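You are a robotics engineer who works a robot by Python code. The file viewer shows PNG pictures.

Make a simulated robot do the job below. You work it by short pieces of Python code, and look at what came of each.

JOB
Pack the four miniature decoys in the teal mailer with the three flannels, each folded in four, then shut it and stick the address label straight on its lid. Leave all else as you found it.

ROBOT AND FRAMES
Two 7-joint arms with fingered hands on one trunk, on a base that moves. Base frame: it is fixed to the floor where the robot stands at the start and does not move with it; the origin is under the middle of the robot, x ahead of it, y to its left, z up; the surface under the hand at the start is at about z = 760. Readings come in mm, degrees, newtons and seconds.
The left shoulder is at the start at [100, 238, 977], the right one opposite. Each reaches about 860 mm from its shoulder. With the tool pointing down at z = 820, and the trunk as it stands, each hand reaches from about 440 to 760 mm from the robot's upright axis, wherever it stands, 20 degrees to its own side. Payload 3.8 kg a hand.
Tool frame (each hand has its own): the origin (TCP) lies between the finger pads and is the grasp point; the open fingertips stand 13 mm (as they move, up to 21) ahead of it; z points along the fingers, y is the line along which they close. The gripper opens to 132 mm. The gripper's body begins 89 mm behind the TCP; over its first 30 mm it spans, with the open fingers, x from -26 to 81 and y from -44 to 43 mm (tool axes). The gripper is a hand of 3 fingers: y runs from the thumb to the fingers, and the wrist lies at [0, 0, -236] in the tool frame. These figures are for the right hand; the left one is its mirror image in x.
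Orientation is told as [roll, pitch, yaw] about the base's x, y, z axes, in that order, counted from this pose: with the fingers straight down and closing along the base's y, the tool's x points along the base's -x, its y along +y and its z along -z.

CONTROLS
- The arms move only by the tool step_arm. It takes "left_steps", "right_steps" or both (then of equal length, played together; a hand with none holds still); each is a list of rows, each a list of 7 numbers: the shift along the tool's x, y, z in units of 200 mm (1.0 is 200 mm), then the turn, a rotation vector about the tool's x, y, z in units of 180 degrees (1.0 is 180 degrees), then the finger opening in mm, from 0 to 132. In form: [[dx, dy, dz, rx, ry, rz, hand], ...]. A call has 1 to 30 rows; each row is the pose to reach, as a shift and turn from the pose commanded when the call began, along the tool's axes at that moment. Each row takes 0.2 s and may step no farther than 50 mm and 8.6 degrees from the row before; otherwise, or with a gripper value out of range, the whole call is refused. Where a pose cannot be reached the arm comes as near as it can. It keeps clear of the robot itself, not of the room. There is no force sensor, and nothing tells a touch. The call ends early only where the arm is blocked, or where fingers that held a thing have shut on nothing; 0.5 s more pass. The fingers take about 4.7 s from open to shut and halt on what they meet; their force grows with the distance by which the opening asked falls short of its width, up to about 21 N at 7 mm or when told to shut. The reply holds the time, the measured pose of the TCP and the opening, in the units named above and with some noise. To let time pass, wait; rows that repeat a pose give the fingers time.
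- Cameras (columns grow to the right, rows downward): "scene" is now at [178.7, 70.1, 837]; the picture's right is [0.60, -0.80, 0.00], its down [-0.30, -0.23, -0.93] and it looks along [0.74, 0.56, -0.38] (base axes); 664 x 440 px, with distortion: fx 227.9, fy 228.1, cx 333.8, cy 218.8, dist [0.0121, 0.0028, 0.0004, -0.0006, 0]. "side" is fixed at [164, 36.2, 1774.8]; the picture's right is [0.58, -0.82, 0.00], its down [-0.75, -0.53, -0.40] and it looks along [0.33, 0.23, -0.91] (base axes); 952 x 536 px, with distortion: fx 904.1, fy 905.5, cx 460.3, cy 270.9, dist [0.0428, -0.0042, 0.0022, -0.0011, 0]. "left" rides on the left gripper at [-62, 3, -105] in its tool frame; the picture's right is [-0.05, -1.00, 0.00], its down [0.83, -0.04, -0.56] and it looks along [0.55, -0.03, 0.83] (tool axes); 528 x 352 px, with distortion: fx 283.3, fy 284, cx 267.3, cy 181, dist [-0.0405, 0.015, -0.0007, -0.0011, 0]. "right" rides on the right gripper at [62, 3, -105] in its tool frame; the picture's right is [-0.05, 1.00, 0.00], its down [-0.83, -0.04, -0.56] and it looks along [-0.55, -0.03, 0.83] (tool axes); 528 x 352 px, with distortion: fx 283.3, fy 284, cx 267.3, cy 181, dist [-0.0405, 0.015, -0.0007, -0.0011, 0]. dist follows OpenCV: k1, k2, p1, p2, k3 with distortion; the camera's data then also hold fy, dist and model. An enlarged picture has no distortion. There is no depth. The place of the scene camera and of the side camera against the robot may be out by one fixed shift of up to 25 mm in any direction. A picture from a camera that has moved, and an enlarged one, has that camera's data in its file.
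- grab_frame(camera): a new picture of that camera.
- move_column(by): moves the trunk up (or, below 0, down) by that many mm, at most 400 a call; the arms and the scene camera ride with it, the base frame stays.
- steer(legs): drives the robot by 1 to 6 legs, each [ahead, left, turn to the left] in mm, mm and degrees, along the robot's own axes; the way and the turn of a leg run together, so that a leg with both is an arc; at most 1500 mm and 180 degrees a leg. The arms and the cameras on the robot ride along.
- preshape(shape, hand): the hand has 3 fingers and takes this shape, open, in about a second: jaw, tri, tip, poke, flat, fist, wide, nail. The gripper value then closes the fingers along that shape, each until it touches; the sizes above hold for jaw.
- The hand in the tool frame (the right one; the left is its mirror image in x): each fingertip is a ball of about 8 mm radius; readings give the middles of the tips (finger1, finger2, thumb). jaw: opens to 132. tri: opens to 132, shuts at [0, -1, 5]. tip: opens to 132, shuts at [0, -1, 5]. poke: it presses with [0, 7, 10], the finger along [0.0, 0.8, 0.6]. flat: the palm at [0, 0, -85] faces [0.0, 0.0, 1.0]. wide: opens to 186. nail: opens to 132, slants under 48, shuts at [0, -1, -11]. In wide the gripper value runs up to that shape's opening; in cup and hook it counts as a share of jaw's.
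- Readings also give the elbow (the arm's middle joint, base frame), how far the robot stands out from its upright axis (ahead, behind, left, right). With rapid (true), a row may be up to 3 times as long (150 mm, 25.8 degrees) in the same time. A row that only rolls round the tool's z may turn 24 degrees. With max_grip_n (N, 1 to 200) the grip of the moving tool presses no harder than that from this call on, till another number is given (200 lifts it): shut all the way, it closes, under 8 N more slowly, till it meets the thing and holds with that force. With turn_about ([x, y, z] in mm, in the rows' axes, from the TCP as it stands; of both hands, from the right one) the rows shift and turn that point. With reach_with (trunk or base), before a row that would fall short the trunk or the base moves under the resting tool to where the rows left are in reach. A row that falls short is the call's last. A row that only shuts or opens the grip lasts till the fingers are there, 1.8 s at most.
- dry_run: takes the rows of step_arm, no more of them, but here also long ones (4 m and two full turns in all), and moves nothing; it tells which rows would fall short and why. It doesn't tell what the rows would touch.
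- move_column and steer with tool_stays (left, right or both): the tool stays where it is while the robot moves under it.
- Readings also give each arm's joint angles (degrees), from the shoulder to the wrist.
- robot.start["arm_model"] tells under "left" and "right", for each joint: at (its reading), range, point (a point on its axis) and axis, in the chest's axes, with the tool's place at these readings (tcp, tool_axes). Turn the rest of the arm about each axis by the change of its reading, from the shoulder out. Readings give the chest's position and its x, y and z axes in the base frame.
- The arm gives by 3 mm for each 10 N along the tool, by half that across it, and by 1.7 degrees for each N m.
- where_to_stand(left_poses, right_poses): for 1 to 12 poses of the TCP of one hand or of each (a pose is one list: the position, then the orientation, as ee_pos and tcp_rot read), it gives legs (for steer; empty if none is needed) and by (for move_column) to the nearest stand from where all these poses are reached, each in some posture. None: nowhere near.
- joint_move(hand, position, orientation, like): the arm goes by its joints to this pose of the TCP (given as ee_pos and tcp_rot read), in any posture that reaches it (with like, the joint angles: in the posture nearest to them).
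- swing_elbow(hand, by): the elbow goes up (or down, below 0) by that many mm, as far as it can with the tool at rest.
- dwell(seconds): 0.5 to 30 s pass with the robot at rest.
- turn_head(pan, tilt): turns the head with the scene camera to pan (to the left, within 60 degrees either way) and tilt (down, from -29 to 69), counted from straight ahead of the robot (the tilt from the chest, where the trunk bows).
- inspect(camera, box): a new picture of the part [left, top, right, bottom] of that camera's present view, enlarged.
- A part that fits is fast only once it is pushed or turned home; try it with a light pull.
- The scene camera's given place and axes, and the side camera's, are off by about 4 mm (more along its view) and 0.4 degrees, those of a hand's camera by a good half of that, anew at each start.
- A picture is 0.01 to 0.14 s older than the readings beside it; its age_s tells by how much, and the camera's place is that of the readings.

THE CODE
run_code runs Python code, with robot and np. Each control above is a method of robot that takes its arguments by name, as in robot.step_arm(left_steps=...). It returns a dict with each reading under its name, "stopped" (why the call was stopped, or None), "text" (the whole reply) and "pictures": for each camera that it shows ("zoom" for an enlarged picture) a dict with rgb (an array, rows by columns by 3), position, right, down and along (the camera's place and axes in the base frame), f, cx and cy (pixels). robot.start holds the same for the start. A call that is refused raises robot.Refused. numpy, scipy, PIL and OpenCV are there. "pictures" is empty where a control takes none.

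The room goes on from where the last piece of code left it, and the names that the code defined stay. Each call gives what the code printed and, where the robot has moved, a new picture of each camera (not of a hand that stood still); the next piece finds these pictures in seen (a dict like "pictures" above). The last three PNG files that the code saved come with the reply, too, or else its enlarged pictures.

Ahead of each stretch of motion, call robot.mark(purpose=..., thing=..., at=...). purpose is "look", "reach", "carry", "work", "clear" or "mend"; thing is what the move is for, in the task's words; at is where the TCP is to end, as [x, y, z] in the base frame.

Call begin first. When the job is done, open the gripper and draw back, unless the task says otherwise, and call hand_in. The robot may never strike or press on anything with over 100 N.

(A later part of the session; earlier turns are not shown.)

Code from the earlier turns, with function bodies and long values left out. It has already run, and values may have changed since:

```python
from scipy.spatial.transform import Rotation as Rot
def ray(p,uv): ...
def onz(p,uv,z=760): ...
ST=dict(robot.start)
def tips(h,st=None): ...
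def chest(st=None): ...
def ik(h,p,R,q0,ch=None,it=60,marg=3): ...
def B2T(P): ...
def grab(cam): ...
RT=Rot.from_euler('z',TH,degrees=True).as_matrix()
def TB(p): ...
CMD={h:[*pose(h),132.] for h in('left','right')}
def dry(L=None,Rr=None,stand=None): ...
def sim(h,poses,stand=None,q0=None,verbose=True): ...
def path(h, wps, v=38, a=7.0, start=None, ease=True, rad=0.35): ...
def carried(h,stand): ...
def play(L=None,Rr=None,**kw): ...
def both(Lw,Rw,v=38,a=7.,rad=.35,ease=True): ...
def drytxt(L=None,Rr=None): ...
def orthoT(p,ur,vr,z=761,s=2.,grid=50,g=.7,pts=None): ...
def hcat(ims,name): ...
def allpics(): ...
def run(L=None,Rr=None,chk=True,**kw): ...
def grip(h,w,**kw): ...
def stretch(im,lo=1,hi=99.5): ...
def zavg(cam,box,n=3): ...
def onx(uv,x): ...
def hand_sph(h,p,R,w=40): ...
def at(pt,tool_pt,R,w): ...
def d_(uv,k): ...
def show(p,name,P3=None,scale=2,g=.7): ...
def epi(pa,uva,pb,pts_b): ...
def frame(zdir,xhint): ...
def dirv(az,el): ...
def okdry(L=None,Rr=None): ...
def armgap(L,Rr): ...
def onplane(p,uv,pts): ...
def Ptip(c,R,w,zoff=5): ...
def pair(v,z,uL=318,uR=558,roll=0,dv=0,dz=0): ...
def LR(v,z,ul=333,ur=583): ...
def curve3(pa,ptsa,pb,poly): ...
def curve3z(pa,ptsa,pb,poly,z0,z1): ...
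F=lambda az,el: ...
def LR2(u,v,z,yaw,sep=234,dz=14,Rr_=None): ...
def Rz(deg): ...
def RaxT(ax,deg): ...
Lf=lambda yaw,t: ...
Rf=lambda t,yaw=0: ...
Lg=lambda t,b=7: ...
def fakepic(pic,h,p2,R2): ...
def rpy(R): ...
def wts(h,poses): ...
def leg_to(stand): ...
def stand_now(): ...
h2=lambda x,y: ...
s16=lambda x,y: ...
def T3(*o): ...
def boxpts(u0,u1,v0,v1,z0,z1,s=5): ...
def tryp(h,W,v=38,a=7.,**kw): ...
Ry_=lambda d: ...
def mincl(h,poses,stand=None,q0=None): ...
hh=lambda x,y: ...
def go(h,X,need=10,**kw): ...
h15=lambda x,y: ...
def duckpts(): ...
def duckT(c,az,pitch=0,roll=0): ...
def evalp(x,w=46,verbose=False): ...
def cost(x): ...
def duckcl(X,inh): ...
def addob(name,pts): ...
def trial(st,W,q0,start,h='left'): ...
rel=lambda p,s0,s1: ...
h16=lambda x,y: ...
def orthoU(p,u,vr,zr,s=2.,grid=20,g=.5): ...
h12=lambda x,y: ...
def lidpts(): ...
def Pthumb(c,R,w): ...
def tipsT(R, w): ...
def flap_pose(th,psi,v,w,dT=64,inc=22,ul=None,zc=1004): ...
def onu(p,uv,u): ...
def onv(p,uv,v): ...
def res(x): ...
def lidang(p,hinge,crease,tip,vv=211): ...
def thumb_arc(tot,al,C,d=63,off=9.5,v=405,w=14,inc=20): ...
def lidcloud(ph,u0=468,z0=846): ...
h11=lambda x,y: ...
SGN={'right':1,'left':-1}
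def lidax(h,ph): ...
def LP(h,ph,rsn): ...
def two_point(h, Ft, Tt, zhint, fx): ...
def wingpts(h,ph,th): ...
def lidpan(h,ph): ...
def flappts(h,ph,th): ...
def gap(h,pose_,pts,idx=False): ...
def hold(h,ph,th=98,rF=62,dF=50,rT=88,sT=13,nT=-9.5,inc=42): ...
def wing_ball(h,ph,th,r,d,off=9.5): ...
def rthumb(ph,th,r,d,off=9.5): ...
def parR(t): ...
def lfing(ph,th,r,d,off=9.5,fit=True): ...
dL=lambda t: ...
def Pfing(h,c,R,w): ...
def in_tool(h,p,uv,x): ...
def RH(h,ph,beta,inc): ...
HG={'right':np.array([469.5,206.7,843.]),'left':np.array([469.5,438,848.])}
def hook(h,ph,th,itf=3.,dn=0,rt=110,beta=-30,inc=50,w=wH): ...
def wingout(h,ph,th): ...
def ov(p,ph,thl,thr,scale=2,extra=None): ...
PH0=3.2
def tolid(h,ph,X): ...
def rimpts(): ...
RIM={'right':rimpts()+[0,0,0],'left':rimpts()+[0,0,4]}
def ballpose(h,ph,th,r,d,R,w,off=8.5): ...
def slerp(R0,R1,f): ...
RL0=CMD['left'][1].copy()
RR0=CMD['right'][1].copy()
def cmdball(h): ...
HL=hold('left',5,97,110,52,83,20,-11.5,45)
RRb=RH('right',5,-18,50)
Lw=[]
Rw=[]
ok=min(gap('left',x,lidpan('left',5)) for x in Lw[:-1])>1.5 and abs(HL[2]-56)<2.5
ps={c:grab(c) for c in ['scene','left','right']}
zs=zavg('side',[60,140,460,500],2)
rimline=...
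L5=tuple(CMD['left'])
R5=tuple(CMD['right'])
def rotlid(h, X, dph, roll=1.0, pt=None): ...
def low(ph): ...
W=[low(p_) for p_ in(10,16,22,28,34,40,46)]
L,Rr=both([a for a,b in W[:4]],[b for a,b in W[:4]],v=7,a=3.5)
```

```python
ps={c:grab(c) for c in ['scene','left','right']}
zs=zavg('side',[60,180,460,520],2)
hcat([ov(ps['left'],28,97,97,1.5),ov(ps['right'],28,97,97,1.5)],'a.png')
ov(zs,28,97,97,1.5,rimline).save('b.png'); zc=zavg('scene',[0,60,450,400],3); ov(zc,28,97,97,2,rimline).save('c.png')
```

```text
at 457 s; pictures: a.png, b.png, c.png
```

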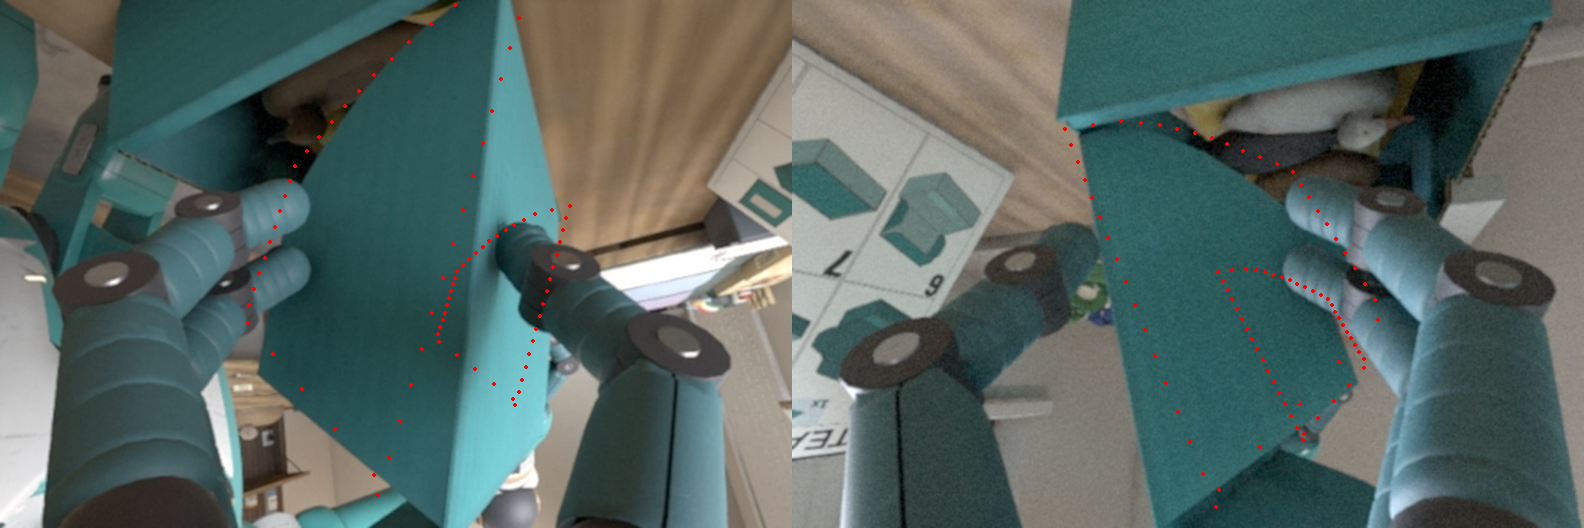

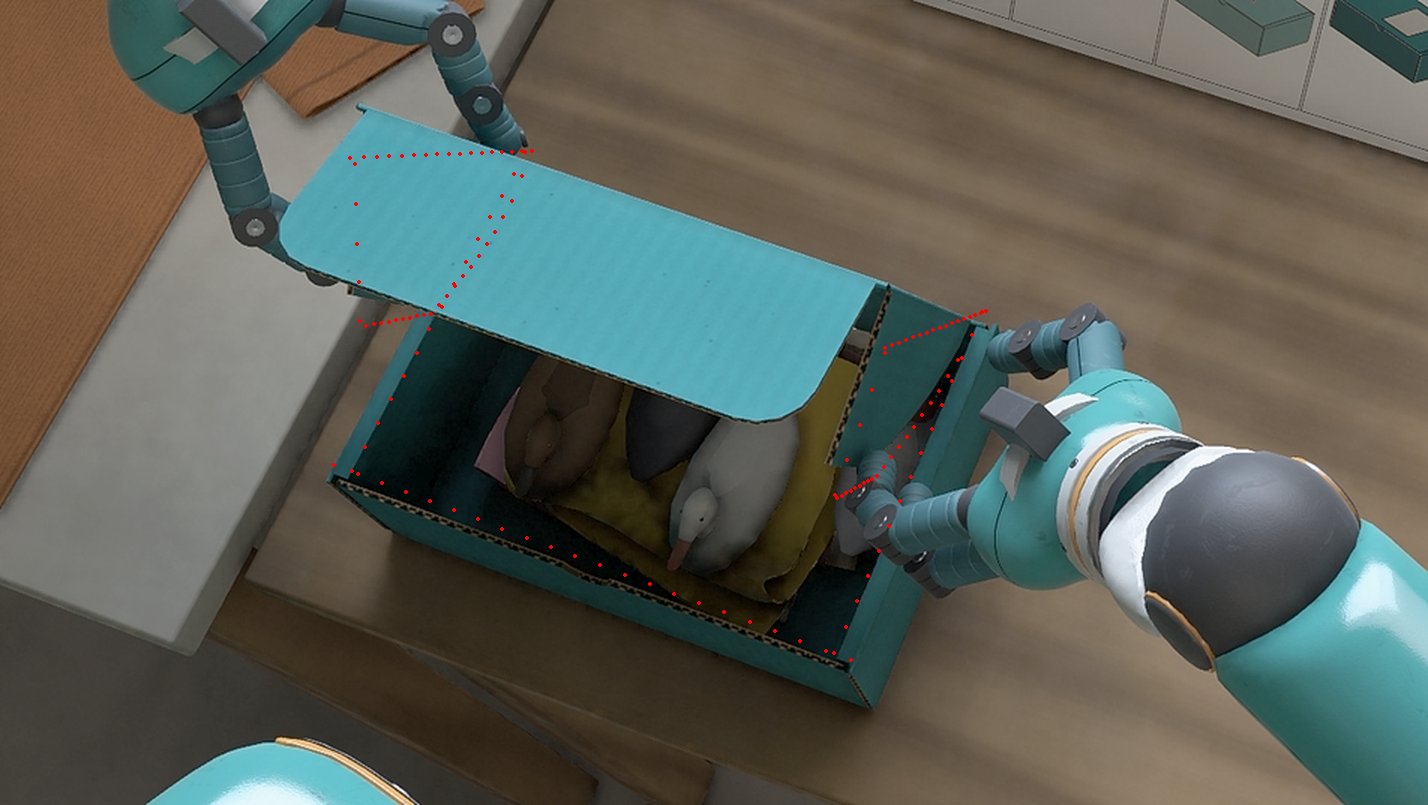

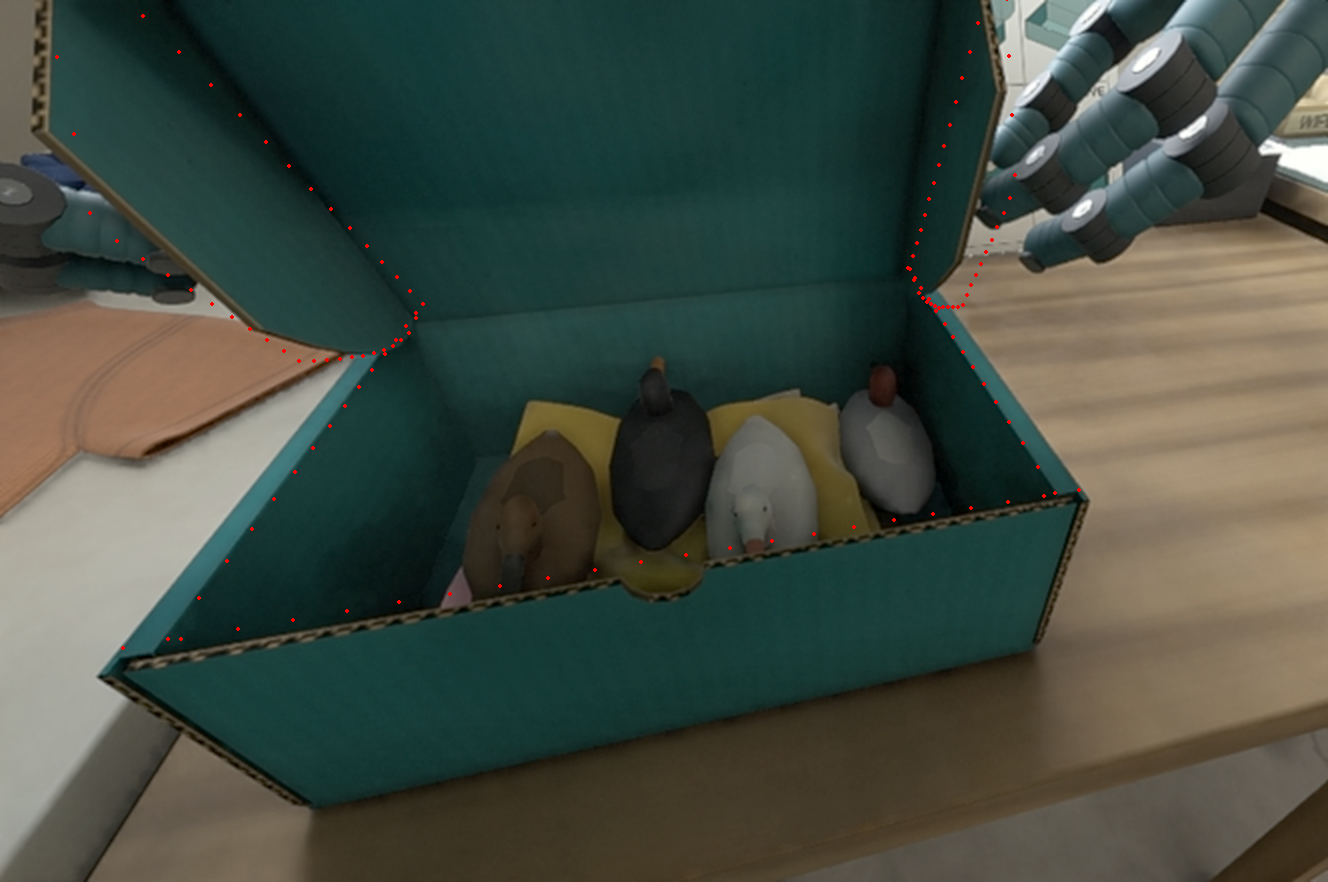

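```python
from scipy.optimize import least_squares
def lidpt(x,side,r,d):
    # x: hu,hv,hz,yaw,ph,thL,thR,W
    hu,hv,hz,yaw,ph,thl,thr,Wd=x; t=np.radians(thl if side=='left' else thr); sg=SGN[side]
    loc=lidax(side,ph)@np.array([r,-d*np.cos(t),d*np.sin(t)])+[0,-sg*Wd/2,0]
    c,s_=np.cos(np.radians(yaw)),np.sin(np.radians(yaw))
    return np.array([hu,hv,hz])+np.array([[c,-s_,0],[s_,c,0],[0,0,1]])@loc
def fitlid(obs,x0,wprior=(.1,.1,.3,.3,.01,.05,.05,.5),verbose=True):
    x0=np.array(x0,float)
    def res(x):
        o=[]
        for p,uv,side,r,d in obs:
            X=TB(lidpt(x,side,r,d)); o_,dd=ray(p,uv); e=(X-o_)-dd*((X-o_)@dd); o+=list(e)
        return np.r_[o,(x-x0)*wprior]
    s_=least_squares(res,x0)
    if verbose: print('fit',s_.x.round(1),'res',np.linalg.norm(s_.fun[:-8].reshape(-1,3),axis=1).round(1))
    return s_.x
obs=[(zs,h15((889,285)),'right',161,0),(zs,h15((360,104)),'left',161,0),(zs,h15((831,462)),'right',131,72.5),(zs,h15((975,324)),'right',0,0),
(zc,hh((37,130)),'left',131,72.5),(zc,hh((257,329)),'left',71,72.5),(zc,hh((1002,90)),'right',131,72.5),(zc,hh((962,262)),'right',71,72.5),(zc,hh((415,324)),'left',0,0),(zc,hh((908,283)),'right',0,0),
(ps['right'],h15((565,382)),'right',131,72.5),(ps['right'],h15((365,527)),'right',161,0),(ps['left'],h15((262,368)),'left',131,72.5),(ps['left'],h15((445,530)),'left',161,0)]
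xf=fitlid(obs,[462,325,844,0,20,97,97,231])
xf2=fitlid(obs[:10],[462,325,844,0,20,97,97,231])
for nm,uv in(('FL',(105,678)),('FR',(1088,500))): print(nm,B2T(onz(zc,hh(uv),844)).round(1))
def inlid(x,side,X):
    hu,hv,hz,yaw,ph,thl,thr,Wd=x; c,s_=np.cos(np.radians(yaw)),np.sin(np.radians(yaw))
    loc=np.array([[c,-s_,0],[s_,c,0],[0,0,1]]).T@(np.array(X)-[hu,hv,hz])+[0,SGN[side]*Wd/2,0]
    return lidax(side,ph).T@loc
for h in('left','right'): print(h,np.array([inlid(xf,h,B2T(t)-[0,0,3 if h=='left' else 1]) for t in tips(h)]).round(1).tolist())
```

```text
Traceback (most recent call last):
  File "code297", line 18, in <module>
    obs=[(zs,h15((889,285)),'right',161,0),(zs,h15((360,104)),'left',161,0),(zs,h15((831,462)),'right',131,72.5),(zs,h15((975,324)),'right',0,0),
             ~~~^^^^^^^^^^^
TypeError: <lambda>() missing 1 required positional argument: 'y'
at 457 s; pictures: none, as the robot has not moved
```

```python
obs=[(zs,h15(889,285),'right',161,0),(zs,h15(360,104),'left',161,0),(zs,h15(831,462),'right',131,72.5),(zs,h15(975,324),'right',0,0),
(zc,hh(37,130),'left',131,72.5),(zc,hh(257,329),'left',71,72.5),(zc,hh(1002,90),'right',131,72.5),(zc,hh(962,262),'right',71,72.5),(zc,hh(415,324),'left',0,0),(zc,hh(908,283),'right',0,0),
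(ps['right'],h15(565,382),'right',131,72.5),(ps['right'],h15(365,527),'right',161,0),(ps['left'],h15(262,368),'left',131,72.5),(ps['left'],h15(445,530),'left',161,0)]
xf=fitlid(obs,[462,325,844,0,20,97,97,231])
xf2=fitlid(obs[:10],[462,325,844,0,20,97,97,231])
for nm,uv in(('FL',(105,678)),('FR',(1088,500))): print(nm,B2T(onz(zc,hh(*uv),844)).round(1))
def inlid(x,side,X):
    hu,hv,hz,yaw,ph,thl,thr,Wd=x; c,s_=np.cos(np.radians(yaw)),np.sin(np.radians(yaw))
    loc=np.array([[c,-s_,0],[s_,c,0],[0,0,1]]).T@(np.array(X)-[hu,hv,hz])+[0,SGN[side]*Wd/2,0]
    return lidax(side,ph).T@loc
for h in('left','right'): print(h,np.array([inlid(xf,h,B2T(t)-[0,0,3 if h=='left' else 1]) for t in tips(h)]).round(1).tolist())
zl=zavg('left',[120,90,280,270],3); zr=zavg('right',[280,100,440,280],3)
hcat([show(zl,None,scale=1.5),show(zr,None,scale=1.5)],'a.png')
```

```text
fit [4.597e+02 3.264e+02 8.418e+02 3.000e-01 1.650e+01 9.650e+01 9.610e+01
 2.315e+02] res [1.5 0.4 0.9 2.3 0.6 0.2 1.1 0.7 1.3 2.5 1.3 2.3 2.4 1.7]
fit [4.605e+02 3.262e+02 8.416e+02 1.000e-01 1.650e+01 9.570e+01 9.610e+01
 2.316e+02] res [1.7 1.  1.  1.8 0.3 0.3 1.1 0.8 0.6 2.4]
FL [291.5 450.3 844. ]
FR [294.8 199.4 844. ]
left [[81.3, -13.3, 55.2], [98.7, 0.3, 63.3], [85.0, 26.5, -7.4]]
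right [[80.3, -22.2, 78.4], [94.8, -4.8, 70.1], [73.3, -36.1, 6.7]]
at 457 s; pictures: a.png
```

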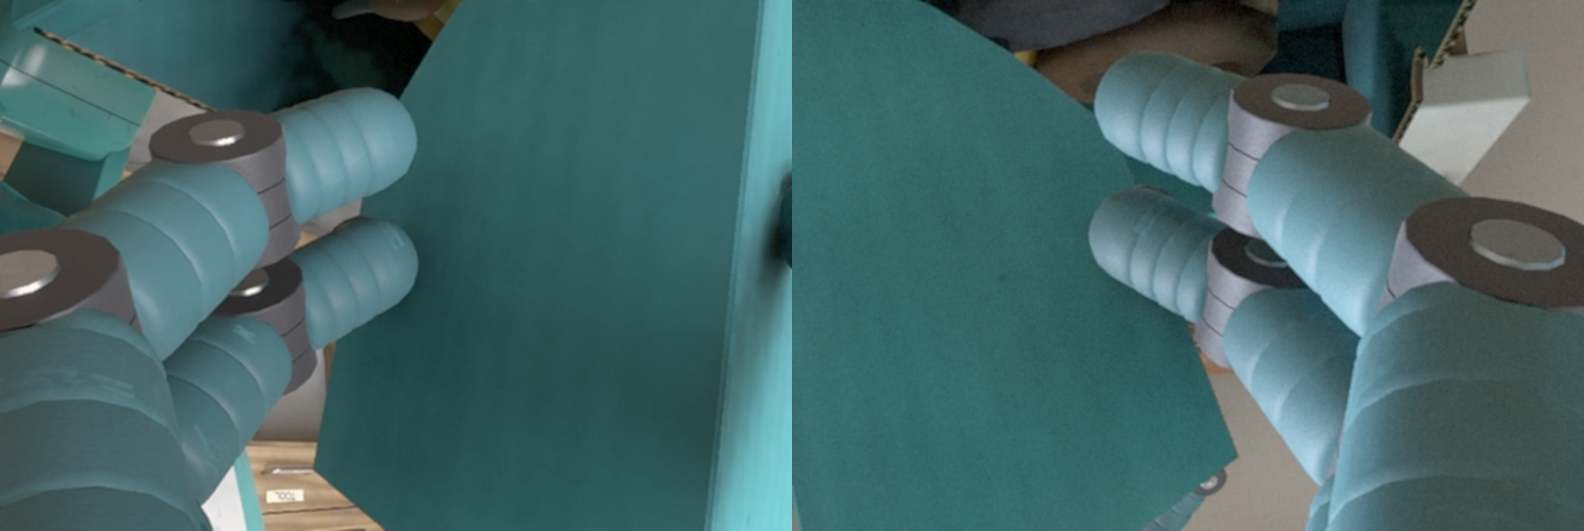

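```python
HG['left']=np.array([460.,438.5,845.]); HG['right']=np.array([460.5,207.5,842.5])
def shift(h,X,ph,rsn): return (X[0]+RT@lidax(h,ph)@np.array(rsn,float),X[1],X[2])
def turnpt(h,X,ph,axis,deg,pt):
    a=RT@lidax(h,ph)@np.array(axis,float); p,R,w=X; pt=np.array(pt,float); c=p+R@pt
    R2=Rot.from_rotvec(a*np.radians(deg)).as_matrix()@R; return (c-R2@pt,R2,w)
L16=tuple(CMD['left']); R16=tuple(CMD['right'])
# sign of the turn about r that raises beta for the right hand
t_=turnpt('right',R16,16.5,[1,0,0],10,[-12,36,5]); sg_=np.sign((lidax('right',16.5).T@RT.T@(t_[1][:,2]-R16[1][:,2]))[2]); print(sg_)
def low2(f,dph=10):
    ph=16.5+dph*f
    l=shift('left',rotlid('left',L16,dph*f,1.,[12,36,5]),ph,[-3.5*min(1,f*1.5),0,0])
    r_=turnpt('right',shift('right',rotlid('right',R16,dph*f,0.,[-12,36,5]),ph,[-3.5*min(1,f*1.5),0.3*f,-3*f]),ph,[1,0,0],sg_*8*f,[-12,36,5])
    return l,r_
W=[low2(f) for f in(.33,.66,1)]
print([(gap('left',a,RIM['left']-[6,0,0]),gap('right',b,RIM['right']-[5,0,0]),gap('right',b,lidpan('right',26.5))) for a,b in W])
L,Rr=both([a for a,b in W],[b for a,b in W],v=5,a=2.5); print(len(L))
robot.mark(purpose='work',thing='lid of the teal mailer',at=L[-1][0].tolist())
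r=run(L,Rr)
for h in('left','right'): print(h,ST[h+'_fingertips'])
def lidview(x,cams=True):
    global ps,zs,zc
    ps={c:grab(c) for c in ['left','right']}; zs=zavg('side',[60,180,460,520],2); zc=zavg('scene',[0,60,450,400],3)
    ovx(x)
def ovx(x):
    pts=np.array([lidpt(x,sd,r_,d_) for sd in('left','right') for r_,d_ in((0,0),(161,0),(131,72.5),(71,72.5))])@RT.T
    hcat([show(ps['left'],None,pts,1.5),show(ps['right'],None,pts,1.5)],'a.png'); show(zs,'b.png',pts,1.5); show(zc,'c.png',pts,2)
x1=xf.copy(); x1[4]=26.5; lidview(x1)
```

```text
1.0
[(np.float64(43.1), np.float64(38.9), np.float64(21.0)), (np.float64(36.9), np.float64(32.8), np.float64(18.0)), (np.float64(31.9), np.float64(28.1), np.float64(15.4))]
6
left ikerr 0.1 head 287 qend [ 76.  78. -65. 119. -68.  50.  13.] {'hbox': (37, 5)}
right ikerr 0.1 head 258 qend [  64.   80.  -56.  129.   87.  -45. -110.] {'hbox': (30, 5)}
left at [398. 435. 913.] err [ 0.5 -0.1  2.1] ang 0.5 w 55.4 q [76, 79, -64, 119, -68, 50, 14] elb [ 223.  819. 1144.]
right at [393.1 186.9 894.5] err [-0.3  0.3  0. ] ang 0.3 w 55.7 q [64, 80, -56, 129, 87, -45, -110] elb [ 195. -206. 1121.]
left [[-12.0, 35.1, 5.5], [12.2, 35.3, 4.7], [0.1, -36.6, 4.1]]
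right [[12.1, 35.6, 4.7], [-12.0, 36.1, 4.3], [0.0, -36.8, 5.0]]
at 459 s; pictures: scene, right, left, side, a.png, b.png, c.png
```

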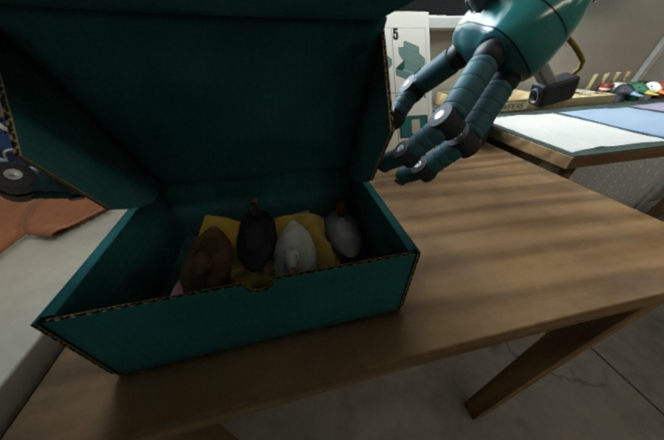

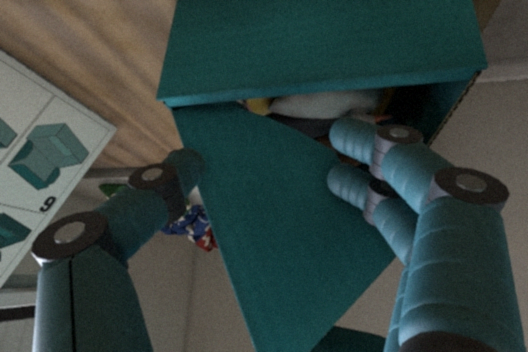

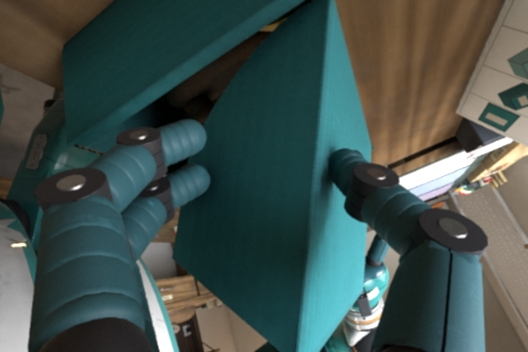

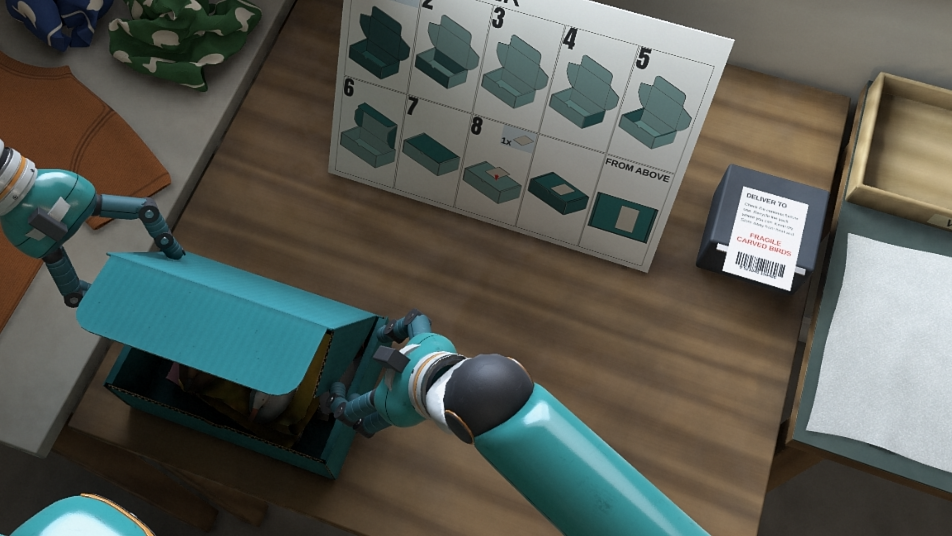

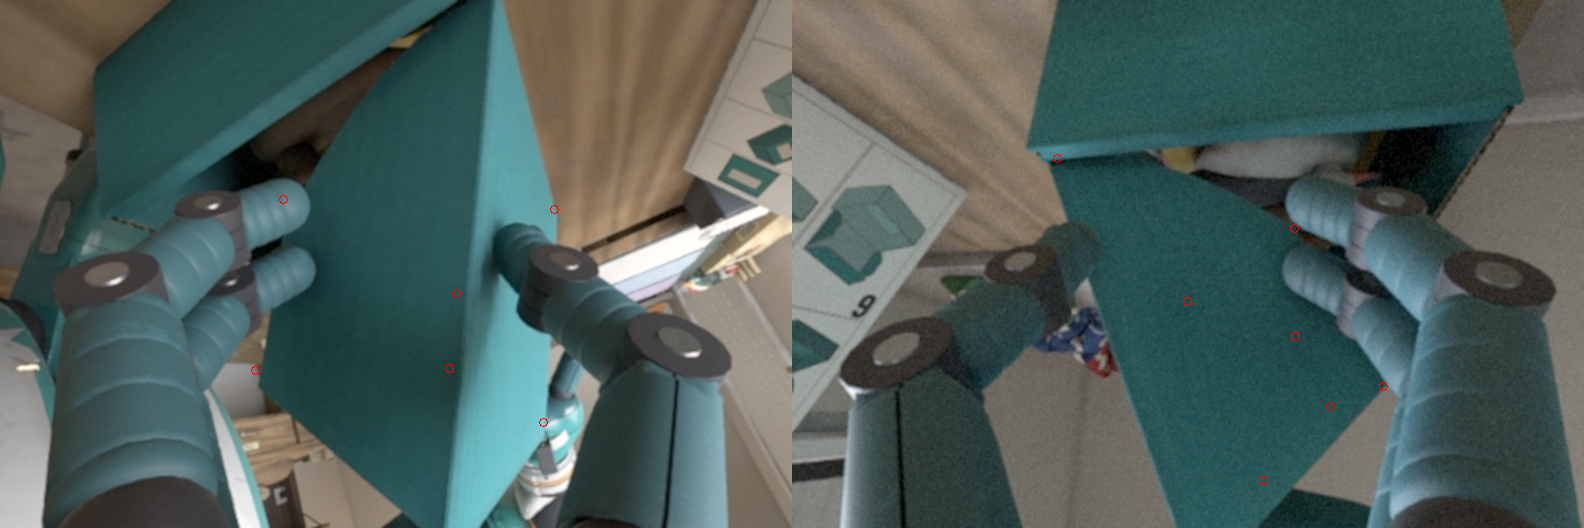

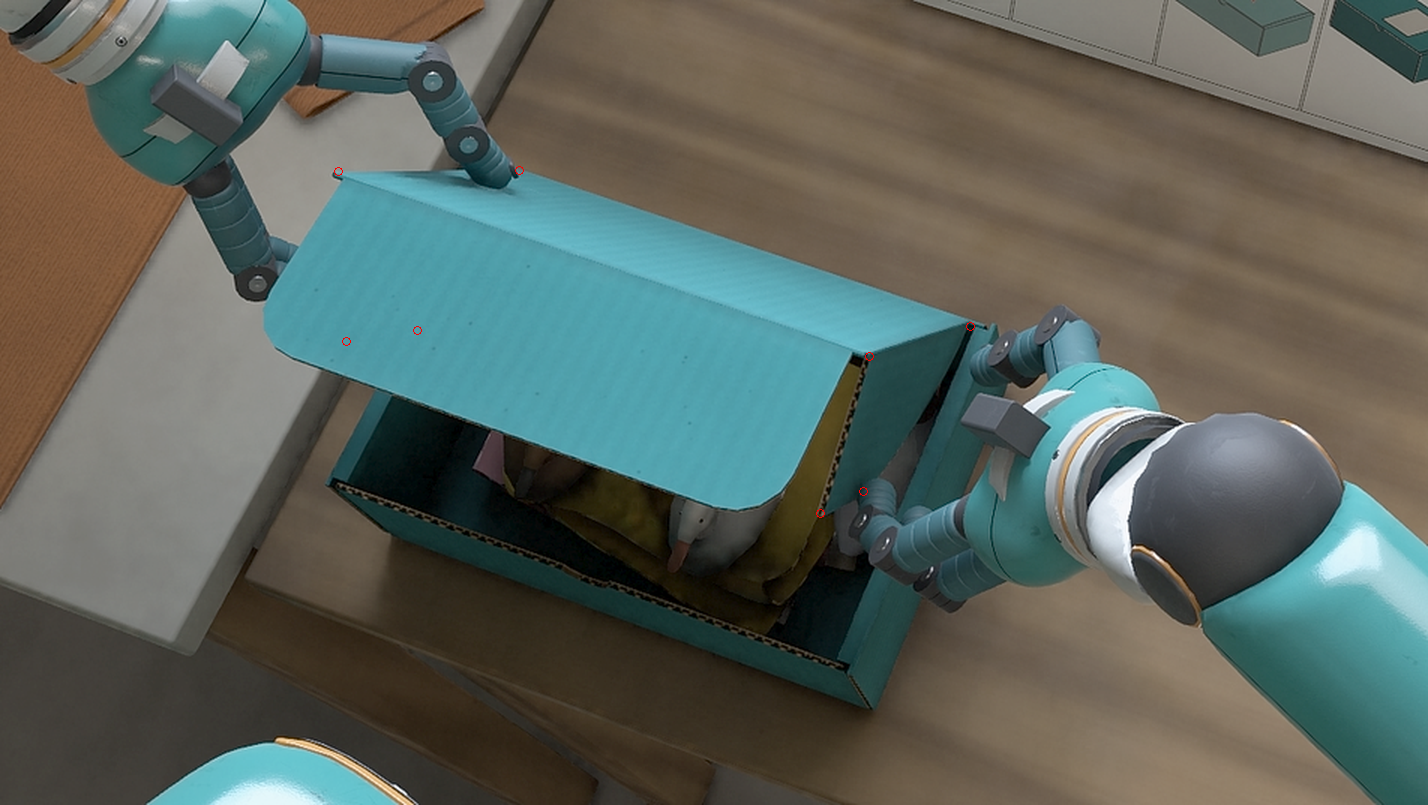

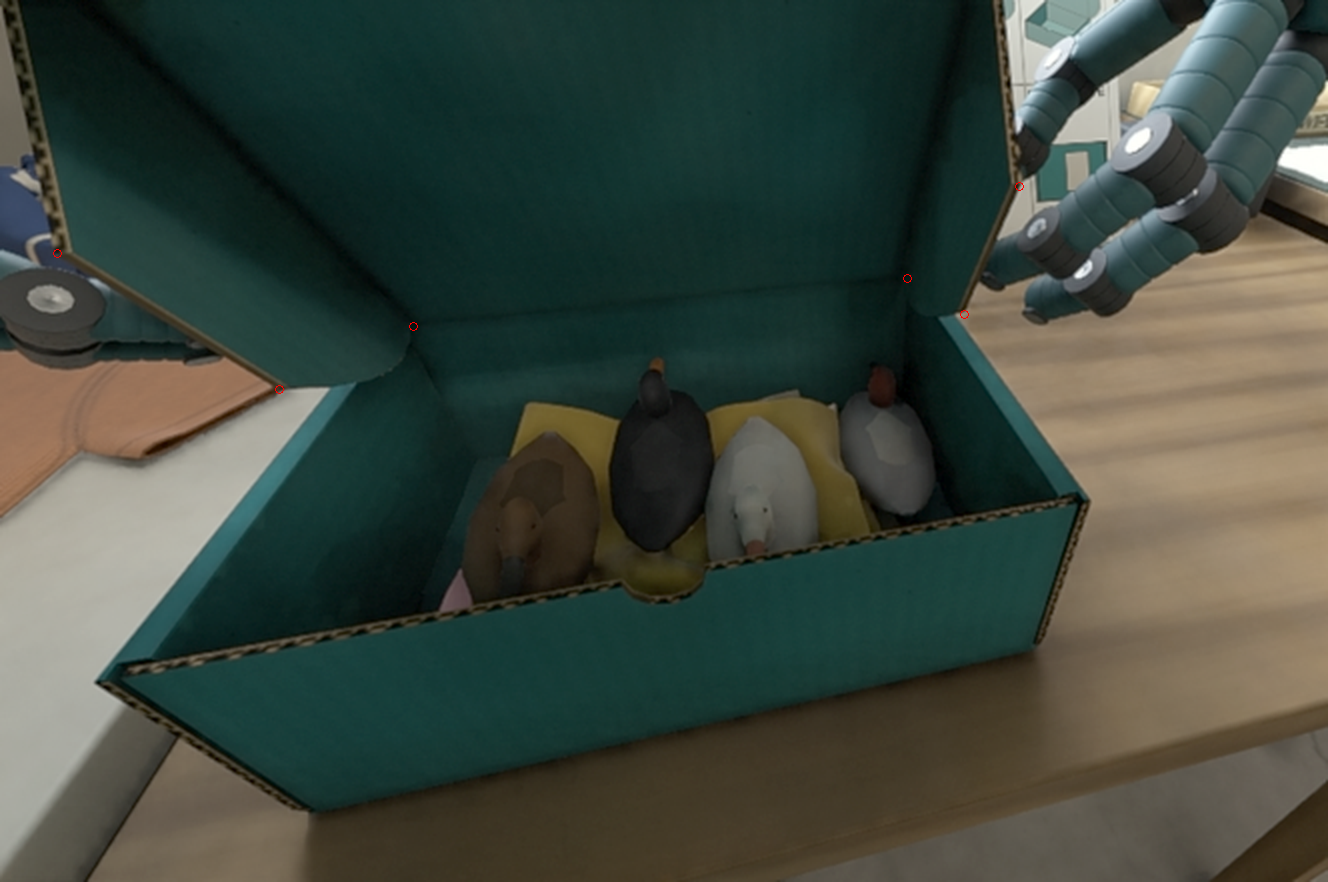

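```python
RIM={'right':rimpts()+[-5,-0.5,0],'left':rimpts()+[-8,-1,3.5]}
L26=tuple(CMD['left']); R26=tuple(CMD['right'])
def low3(f,dph=17):
    ph=26.5+dph*f
    l=shift('left',rotlid('left',L26,dph*f,1.,[12,36,5]),ph,[-1.5*f,0,0])
    r_=shift('right',rotlid('right',R26,dph*f,0.,[-12,36,5]),ph,[-0.5*f,0,-1.5*f])
    return l,r_
W=[low3(f) for f in(.25,.5,.75,1)]
G=[(gap('left',a,RIM['left']),gap('right',b,RIM['right']),gap('right',b,lidpan('right',26.5+17*f))) for (a,b),f in zip(W,(.25,.5,.75,1))]; print(G)
print(gap('right',W[-1][1],RIM['right'],True))
L,Rr=both([a for a,b in W],[b for a,b in W],v=7,a=3.5); print(len(L))
if min(G[-1])>3:
    robot.mark(purpose='work',thing='lid of the teal mailer',at=L[-1][0].tolist())
    r=run(L,Rr)
    for h in('left','right'): print(h,ST[h+'_fingertips'])
    x1=xf.copy(); x1[4]=43.5; lidview(x1)
```

```text
[(np.float64(25.9), np.float64(20.9), np.float64(15.9)), (np.float64(19.2), np.float64(14.0), np.float64(16.6)), (np.float64(12.6), np.float64(7.7), np.float64(17.7)), (np.float64(6.3), np.float64(3.1), np.float64(19.1))]
(np.float64(3.0542738706444155), 29, array([349. , 198.5, 844. ]))
7
left ikerr 0.3 head 264 qend [ 71.  84. -68. 132. -96.  34.  24.] {'hbox': (10, 6)}
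right ikerr 0.1 head 262 qend [  61.   79.  -58.  129.   82.  -42. -110.] {'hbox': (6, 6)}
left at [381.6 435.3 891.3] err [-0.5  0.2  2.6] ang 0.4 w 55.5 q [72, 85, -69, 133, -96, 33, 25] elb [ 195.  838. 1148.]
right at [383.7 186.8 863.3] err [-0.3  0.2 -0.2] ang 0.3 w 55.5 q [62, 79, -59, 130, 82, -42, -109] elb [ 193. -206. 1108.]
left [[-12.0, 35.1, 5.5], [12.8, 37.2, 5.9], [-0.4, -36.4, 5.3]]
right [[12.1, 35.6, 4.7], [-11.4, 35.0, 5.6], [0.0, -36.8, 5.0]]
at 460 s; pictures: scene, right, left, side, a.png, b.png, c.png
```

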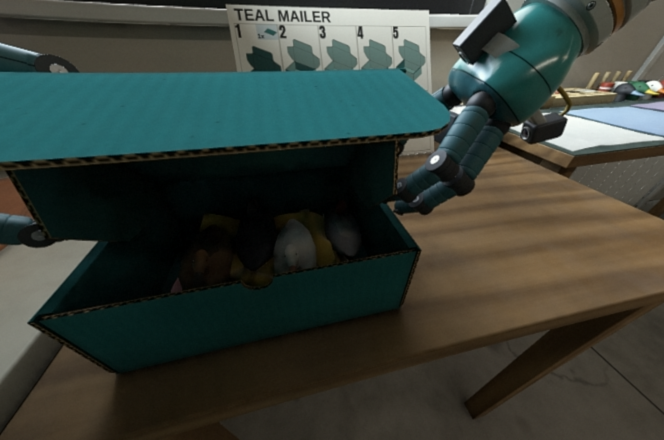

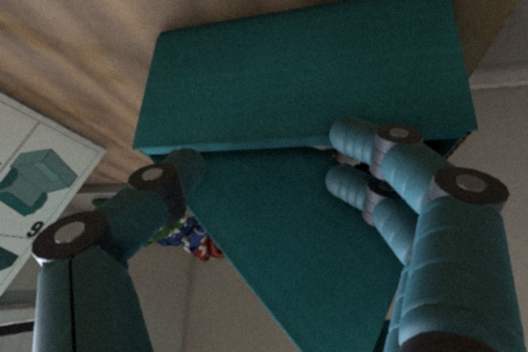

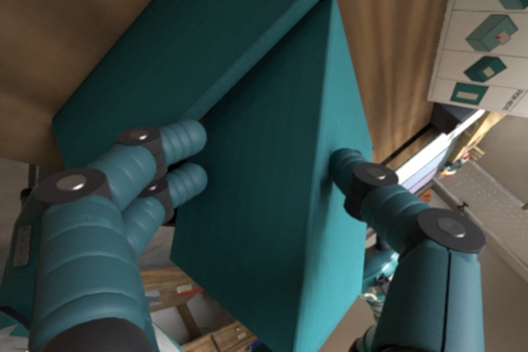

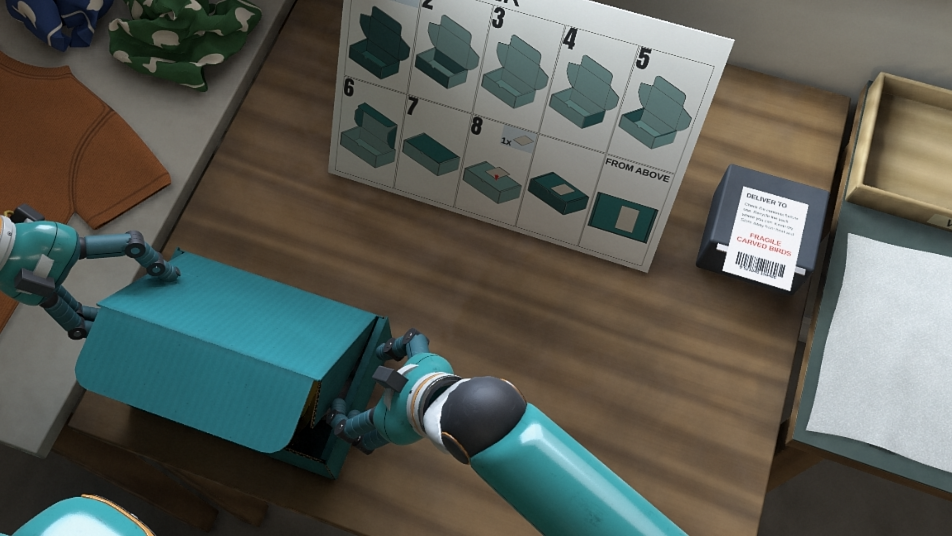

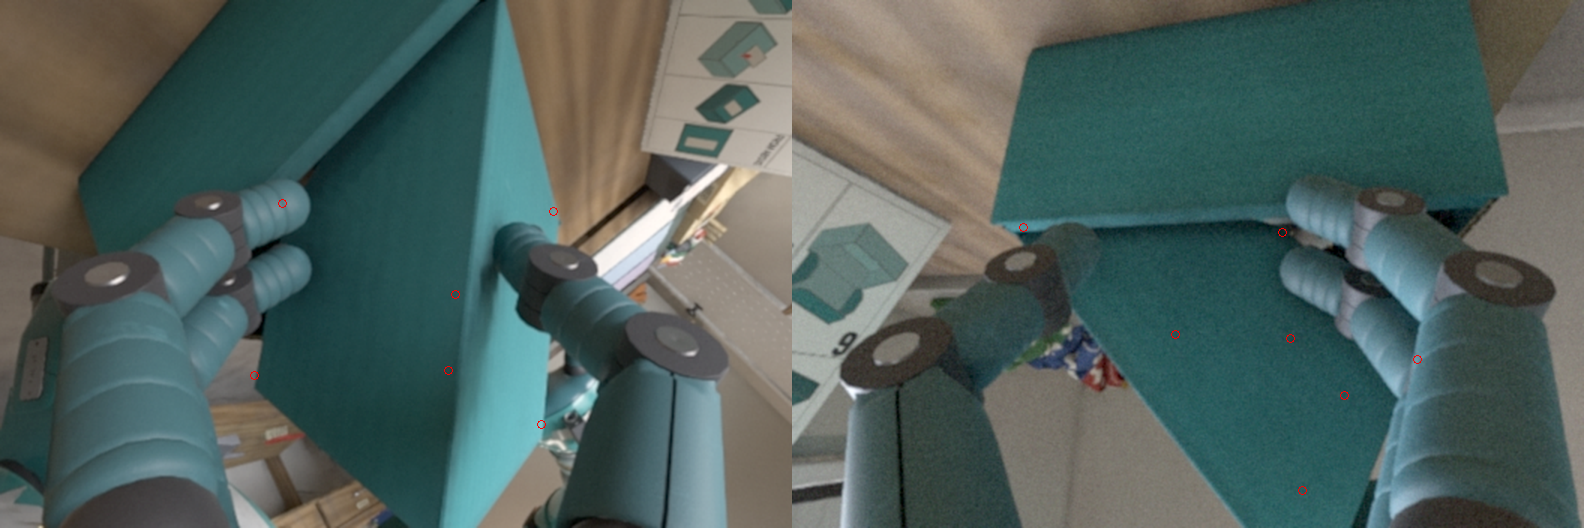

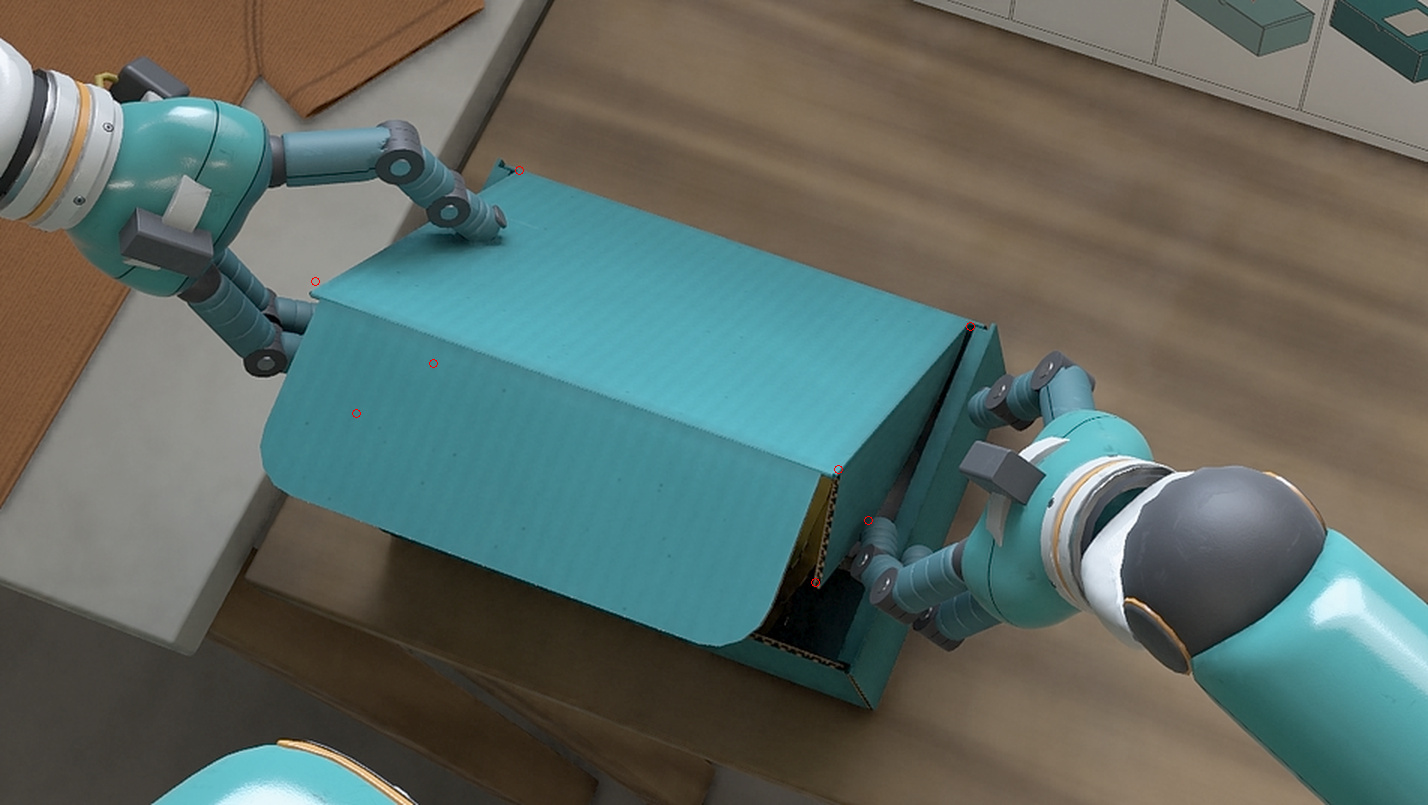

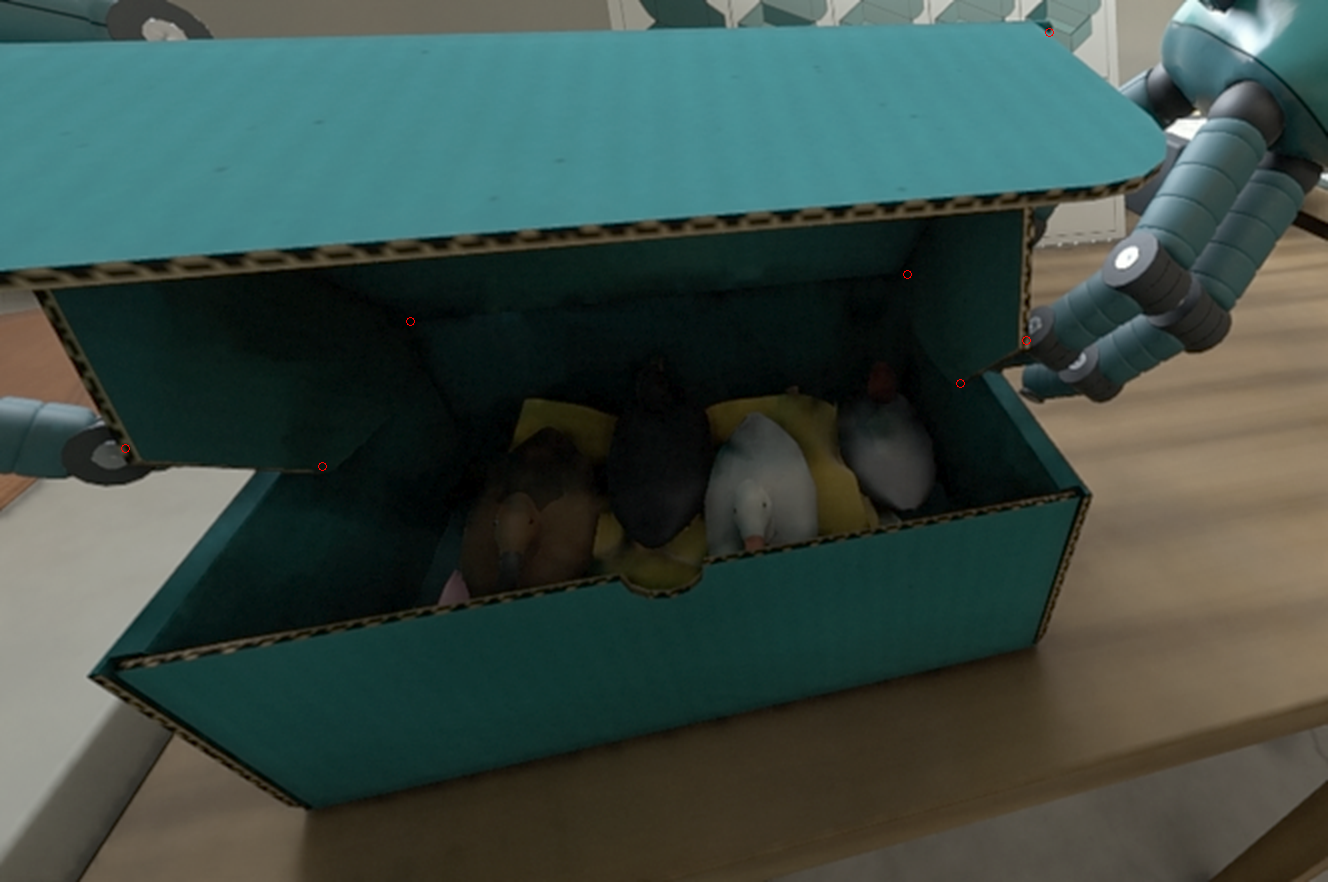

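```python
def RY(roll,lat,h,yaw=0):
    # thumb toward +u; roll>0: fingers higher than thumb; lat: lean of the hand to its own side
    a,b=np.radians([roll,lat]); y=np.array([-np.cos(a),0,np.sin(a)]); z0=np.array([-np.sin(a),0,-np.cos(a)]); z=z0*np.cos(b)+np.array([0,SGN[h],0])*np.sin(b)
    c,s_=np.cos(np.radians(yaw)),np.sin(np.radians(yaw)); Y=np.array([[c,-s_,0],[s_,c,0],[0,0,1]])
    return RT@Y@np.c_[np.cross(y,z),y,z]
def sV(h,v): return (v-HG[h][1])*SGN[h]
def pinchR(ph,v=340,r=112,lat=35,zt=829,ut=472.5,n=-9.5):
    Ft=LP('right',ph,[r,sV('right',v-8),n]); Tt=np.array([ut,v,zt]); d=Ft-Tt; a=np.arctan2(d[2],-d[0]); b=np.radians(lat)
    return two_point('right',Ft,Tt,np.array([-np.sin(a)*np.cos(b),np.sin(b),-np.cos(a)*np.cos(b)]),12)
def flapball(h,ph,th,d,v,off=9.5):
    t=np.radians(th); return LP(h,ph,[161+d*np.cos(t)+off*np.sin(t),sV(h,v),d*np.sin(t)-off*np.cos(t)])
def Plow(h,c,R,w): return (TB(c)-R@np.array([12 if h=='right' else -12,w/2+8,5]),R,w)
def ikq(h,X,q=None):
    q=np.array(ST[h+'_joint angles'] if q is None else q,float); em=0
    for p_,R_,w_ in X: q,e=ik(h,p_,R_,q,chest(),marg=1); em=max(em,e)
    return q.round(0),round(em,1)
for lat in(25,35,45):
    X=[pinchR(ph,345,112,lat) for ph in(54,70,90)]; pre=path('right',[X[0]],v=15,a=5)
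    q,e=ikq('right',pre); print('R lat',lat,[round(x[2]) for x in X],q,e,ikq('right',X,q),[gap('right',x,lidpan('right',ph)) for x,ph in zip(X,(54,70,90))],[gap('right',x,RIM['right']) for x in X])
seq=[(54,58,53),(54,80,50),(54,106,46),(62,106,45),(69,103,43)]
for roll,w in((-30,56),(-22,70),(-12,100)):
  for lat in(30,45):
    for v in(345,):
        R=RY(roll,lat,'left'); X=[Plow('left',flapball('left',ph,th,d,v),R,w) for ph,th,d in seq]; pre=path('left',[X[0]],v=15,a=5)
        q,e=ikq('left',pre); print('L',roll,w,lat,v,q,e,ikq('left',X,q),'lid',[gap('left',x,lidpan('left',s_[0])) for x,s_ in zip(X,seq)],'flap',[gap('left',x,flappts('left',s_[0],s_[1])) for x,s_ in zip(X,seq)],'rim',gap('left',X[-1],RIM['left']))
```

```text
R lat 25 [113, 112, 109] [  89.   27.  -66.   57.  124.  -94. -123.] 0.0 (array([  87.,   42.,  -71.,   96.,   99.,  -66., -109.]), np.float64(0.0)) [np.float64(0.2), np.float64(0.2), np.float64(0.2)] [np.float64(-2.6), np.float64(-2.5), np.float64(-2.2)]
R lat 35 [113, 112, 109] [  84.   32.  -63.   64.  127.  -86. -122.] 0.3 (array([  81.,   45.,  -68.,   98.,  102.,  -59., -115.]), np.float64(0.0)) [np.float64(0.2), np.float64(0.2), np.float64(0.2)] [np.float64(-2.6), np.float64(-2.4), np.float64(-2.2)]
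R lat 45 [113, 112, 109] [  78.   37.  -60.   70.  130.  -79. -123.] 0.2 (array([  74.,   48.,  -64.,   99.,  106.,  -53., -123.]), np.float64(0.3)) [np.float64(0.2), np.float64(0.2), np.float64(0.3)] [np.float64(-2.5), np.float64(-2.4), np.float64(-2.2)]
L -30 56 30 345 [  56.   23.  -26.  143. -128.  114.   73.] 43.8 (array([  25.,   -3.,  -18.,  143., -163.,  114.,   28.]), np.float64(43.8)) lid [np.float64(22.6), np.float64(11.6), np.float64(12.4), np.float64(9.4), np.float64(6.6)] flap [np.float64(0.1), np.float64(0.2), np.float64(0.5), np.float64(0.5), np.float64(0.5)] rim 4.3
L -30 56 45 345 [  35.    4.   -2.  143. -127.  114.   38.] 39.0 (array([  16.,  -15.,   -0.,  143., -148.,  111.,    8.]), np.float64(39.0)) lid [np.float64(24.5), np.float64(12.6), np.float64(13.4), np.float64(10.6), np.float64(8.2)] flap [np.float64(0.1), np.float64(0.2), np.float64(0.5), np.float64(0.5), np.float64(0.5)] rim 4.3
L -22 70 30 345 [  54.   24.  -23.  143. -124.  114.   76.] 20.4 (array([  34.,   14.,  -22.,  143., -147.,  111.,   52.]), np.float64(20.4)) lid [np.float64(27.1), np.float64(19.5), np.float64(20.2), np.float64(14.8), np.float64(9.9)] flap [np.float64(0.2), np.float64(0.3), np.float64(0.6), np.float64(0.5), np.float64(0.6)] rim 4.3
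L -22 70 45 345 [  37.    8.   -4.  143. -124.  114.   50.] 18.8 (array([  23.,    6.,   -7.,  141., -135.,  104.,   34.]), np.float64(18.8)) lid [np.float64(28.4), np.float64(20.8), np.float64(11.6), np.float64(10.0), np.float64(10.5)] flap [np.float64(0.2), np.float64(0.3), np.float64(0.6), np.float64(0.5), np.float64(0.6)] rim 4.3
L -12 100 30 345 [  88.   63.  -63.  141. -106.   64.   97.] 0.1 (array([  80.,   60.,  -69.,  136., -116.,   59.,   93.]), np.float64(0.0)) lid [np.float64(41.2), np.float64(33.5), np.float64(20.4), np.float64(14.7), np.float64(11.5)] flap [np.float64(0.3), np.float64(0.4), np.float64(0.6), np.float64(0.6), np.float64(0.6)] rim 4.4
L -12 100 45 345 [  78.   73.  -62.  141. -105.   42.   85.] 0.3 (array([  71.,   69.,  -67.,  135., -113.,   38.,   80.]), np.float64(0.0)) lid [np.float64(32.3), np.float64(17.9), np.float64(14.8), np.float64(8.6), np.float64(6.4)] flap [np.float64(0.3), np.float64(0.4), np.float64(0.6), np.float64(0.6), np.float64(0.6)] rim 4.4
at 460 s; pictures: none, as the robot has not moved
```

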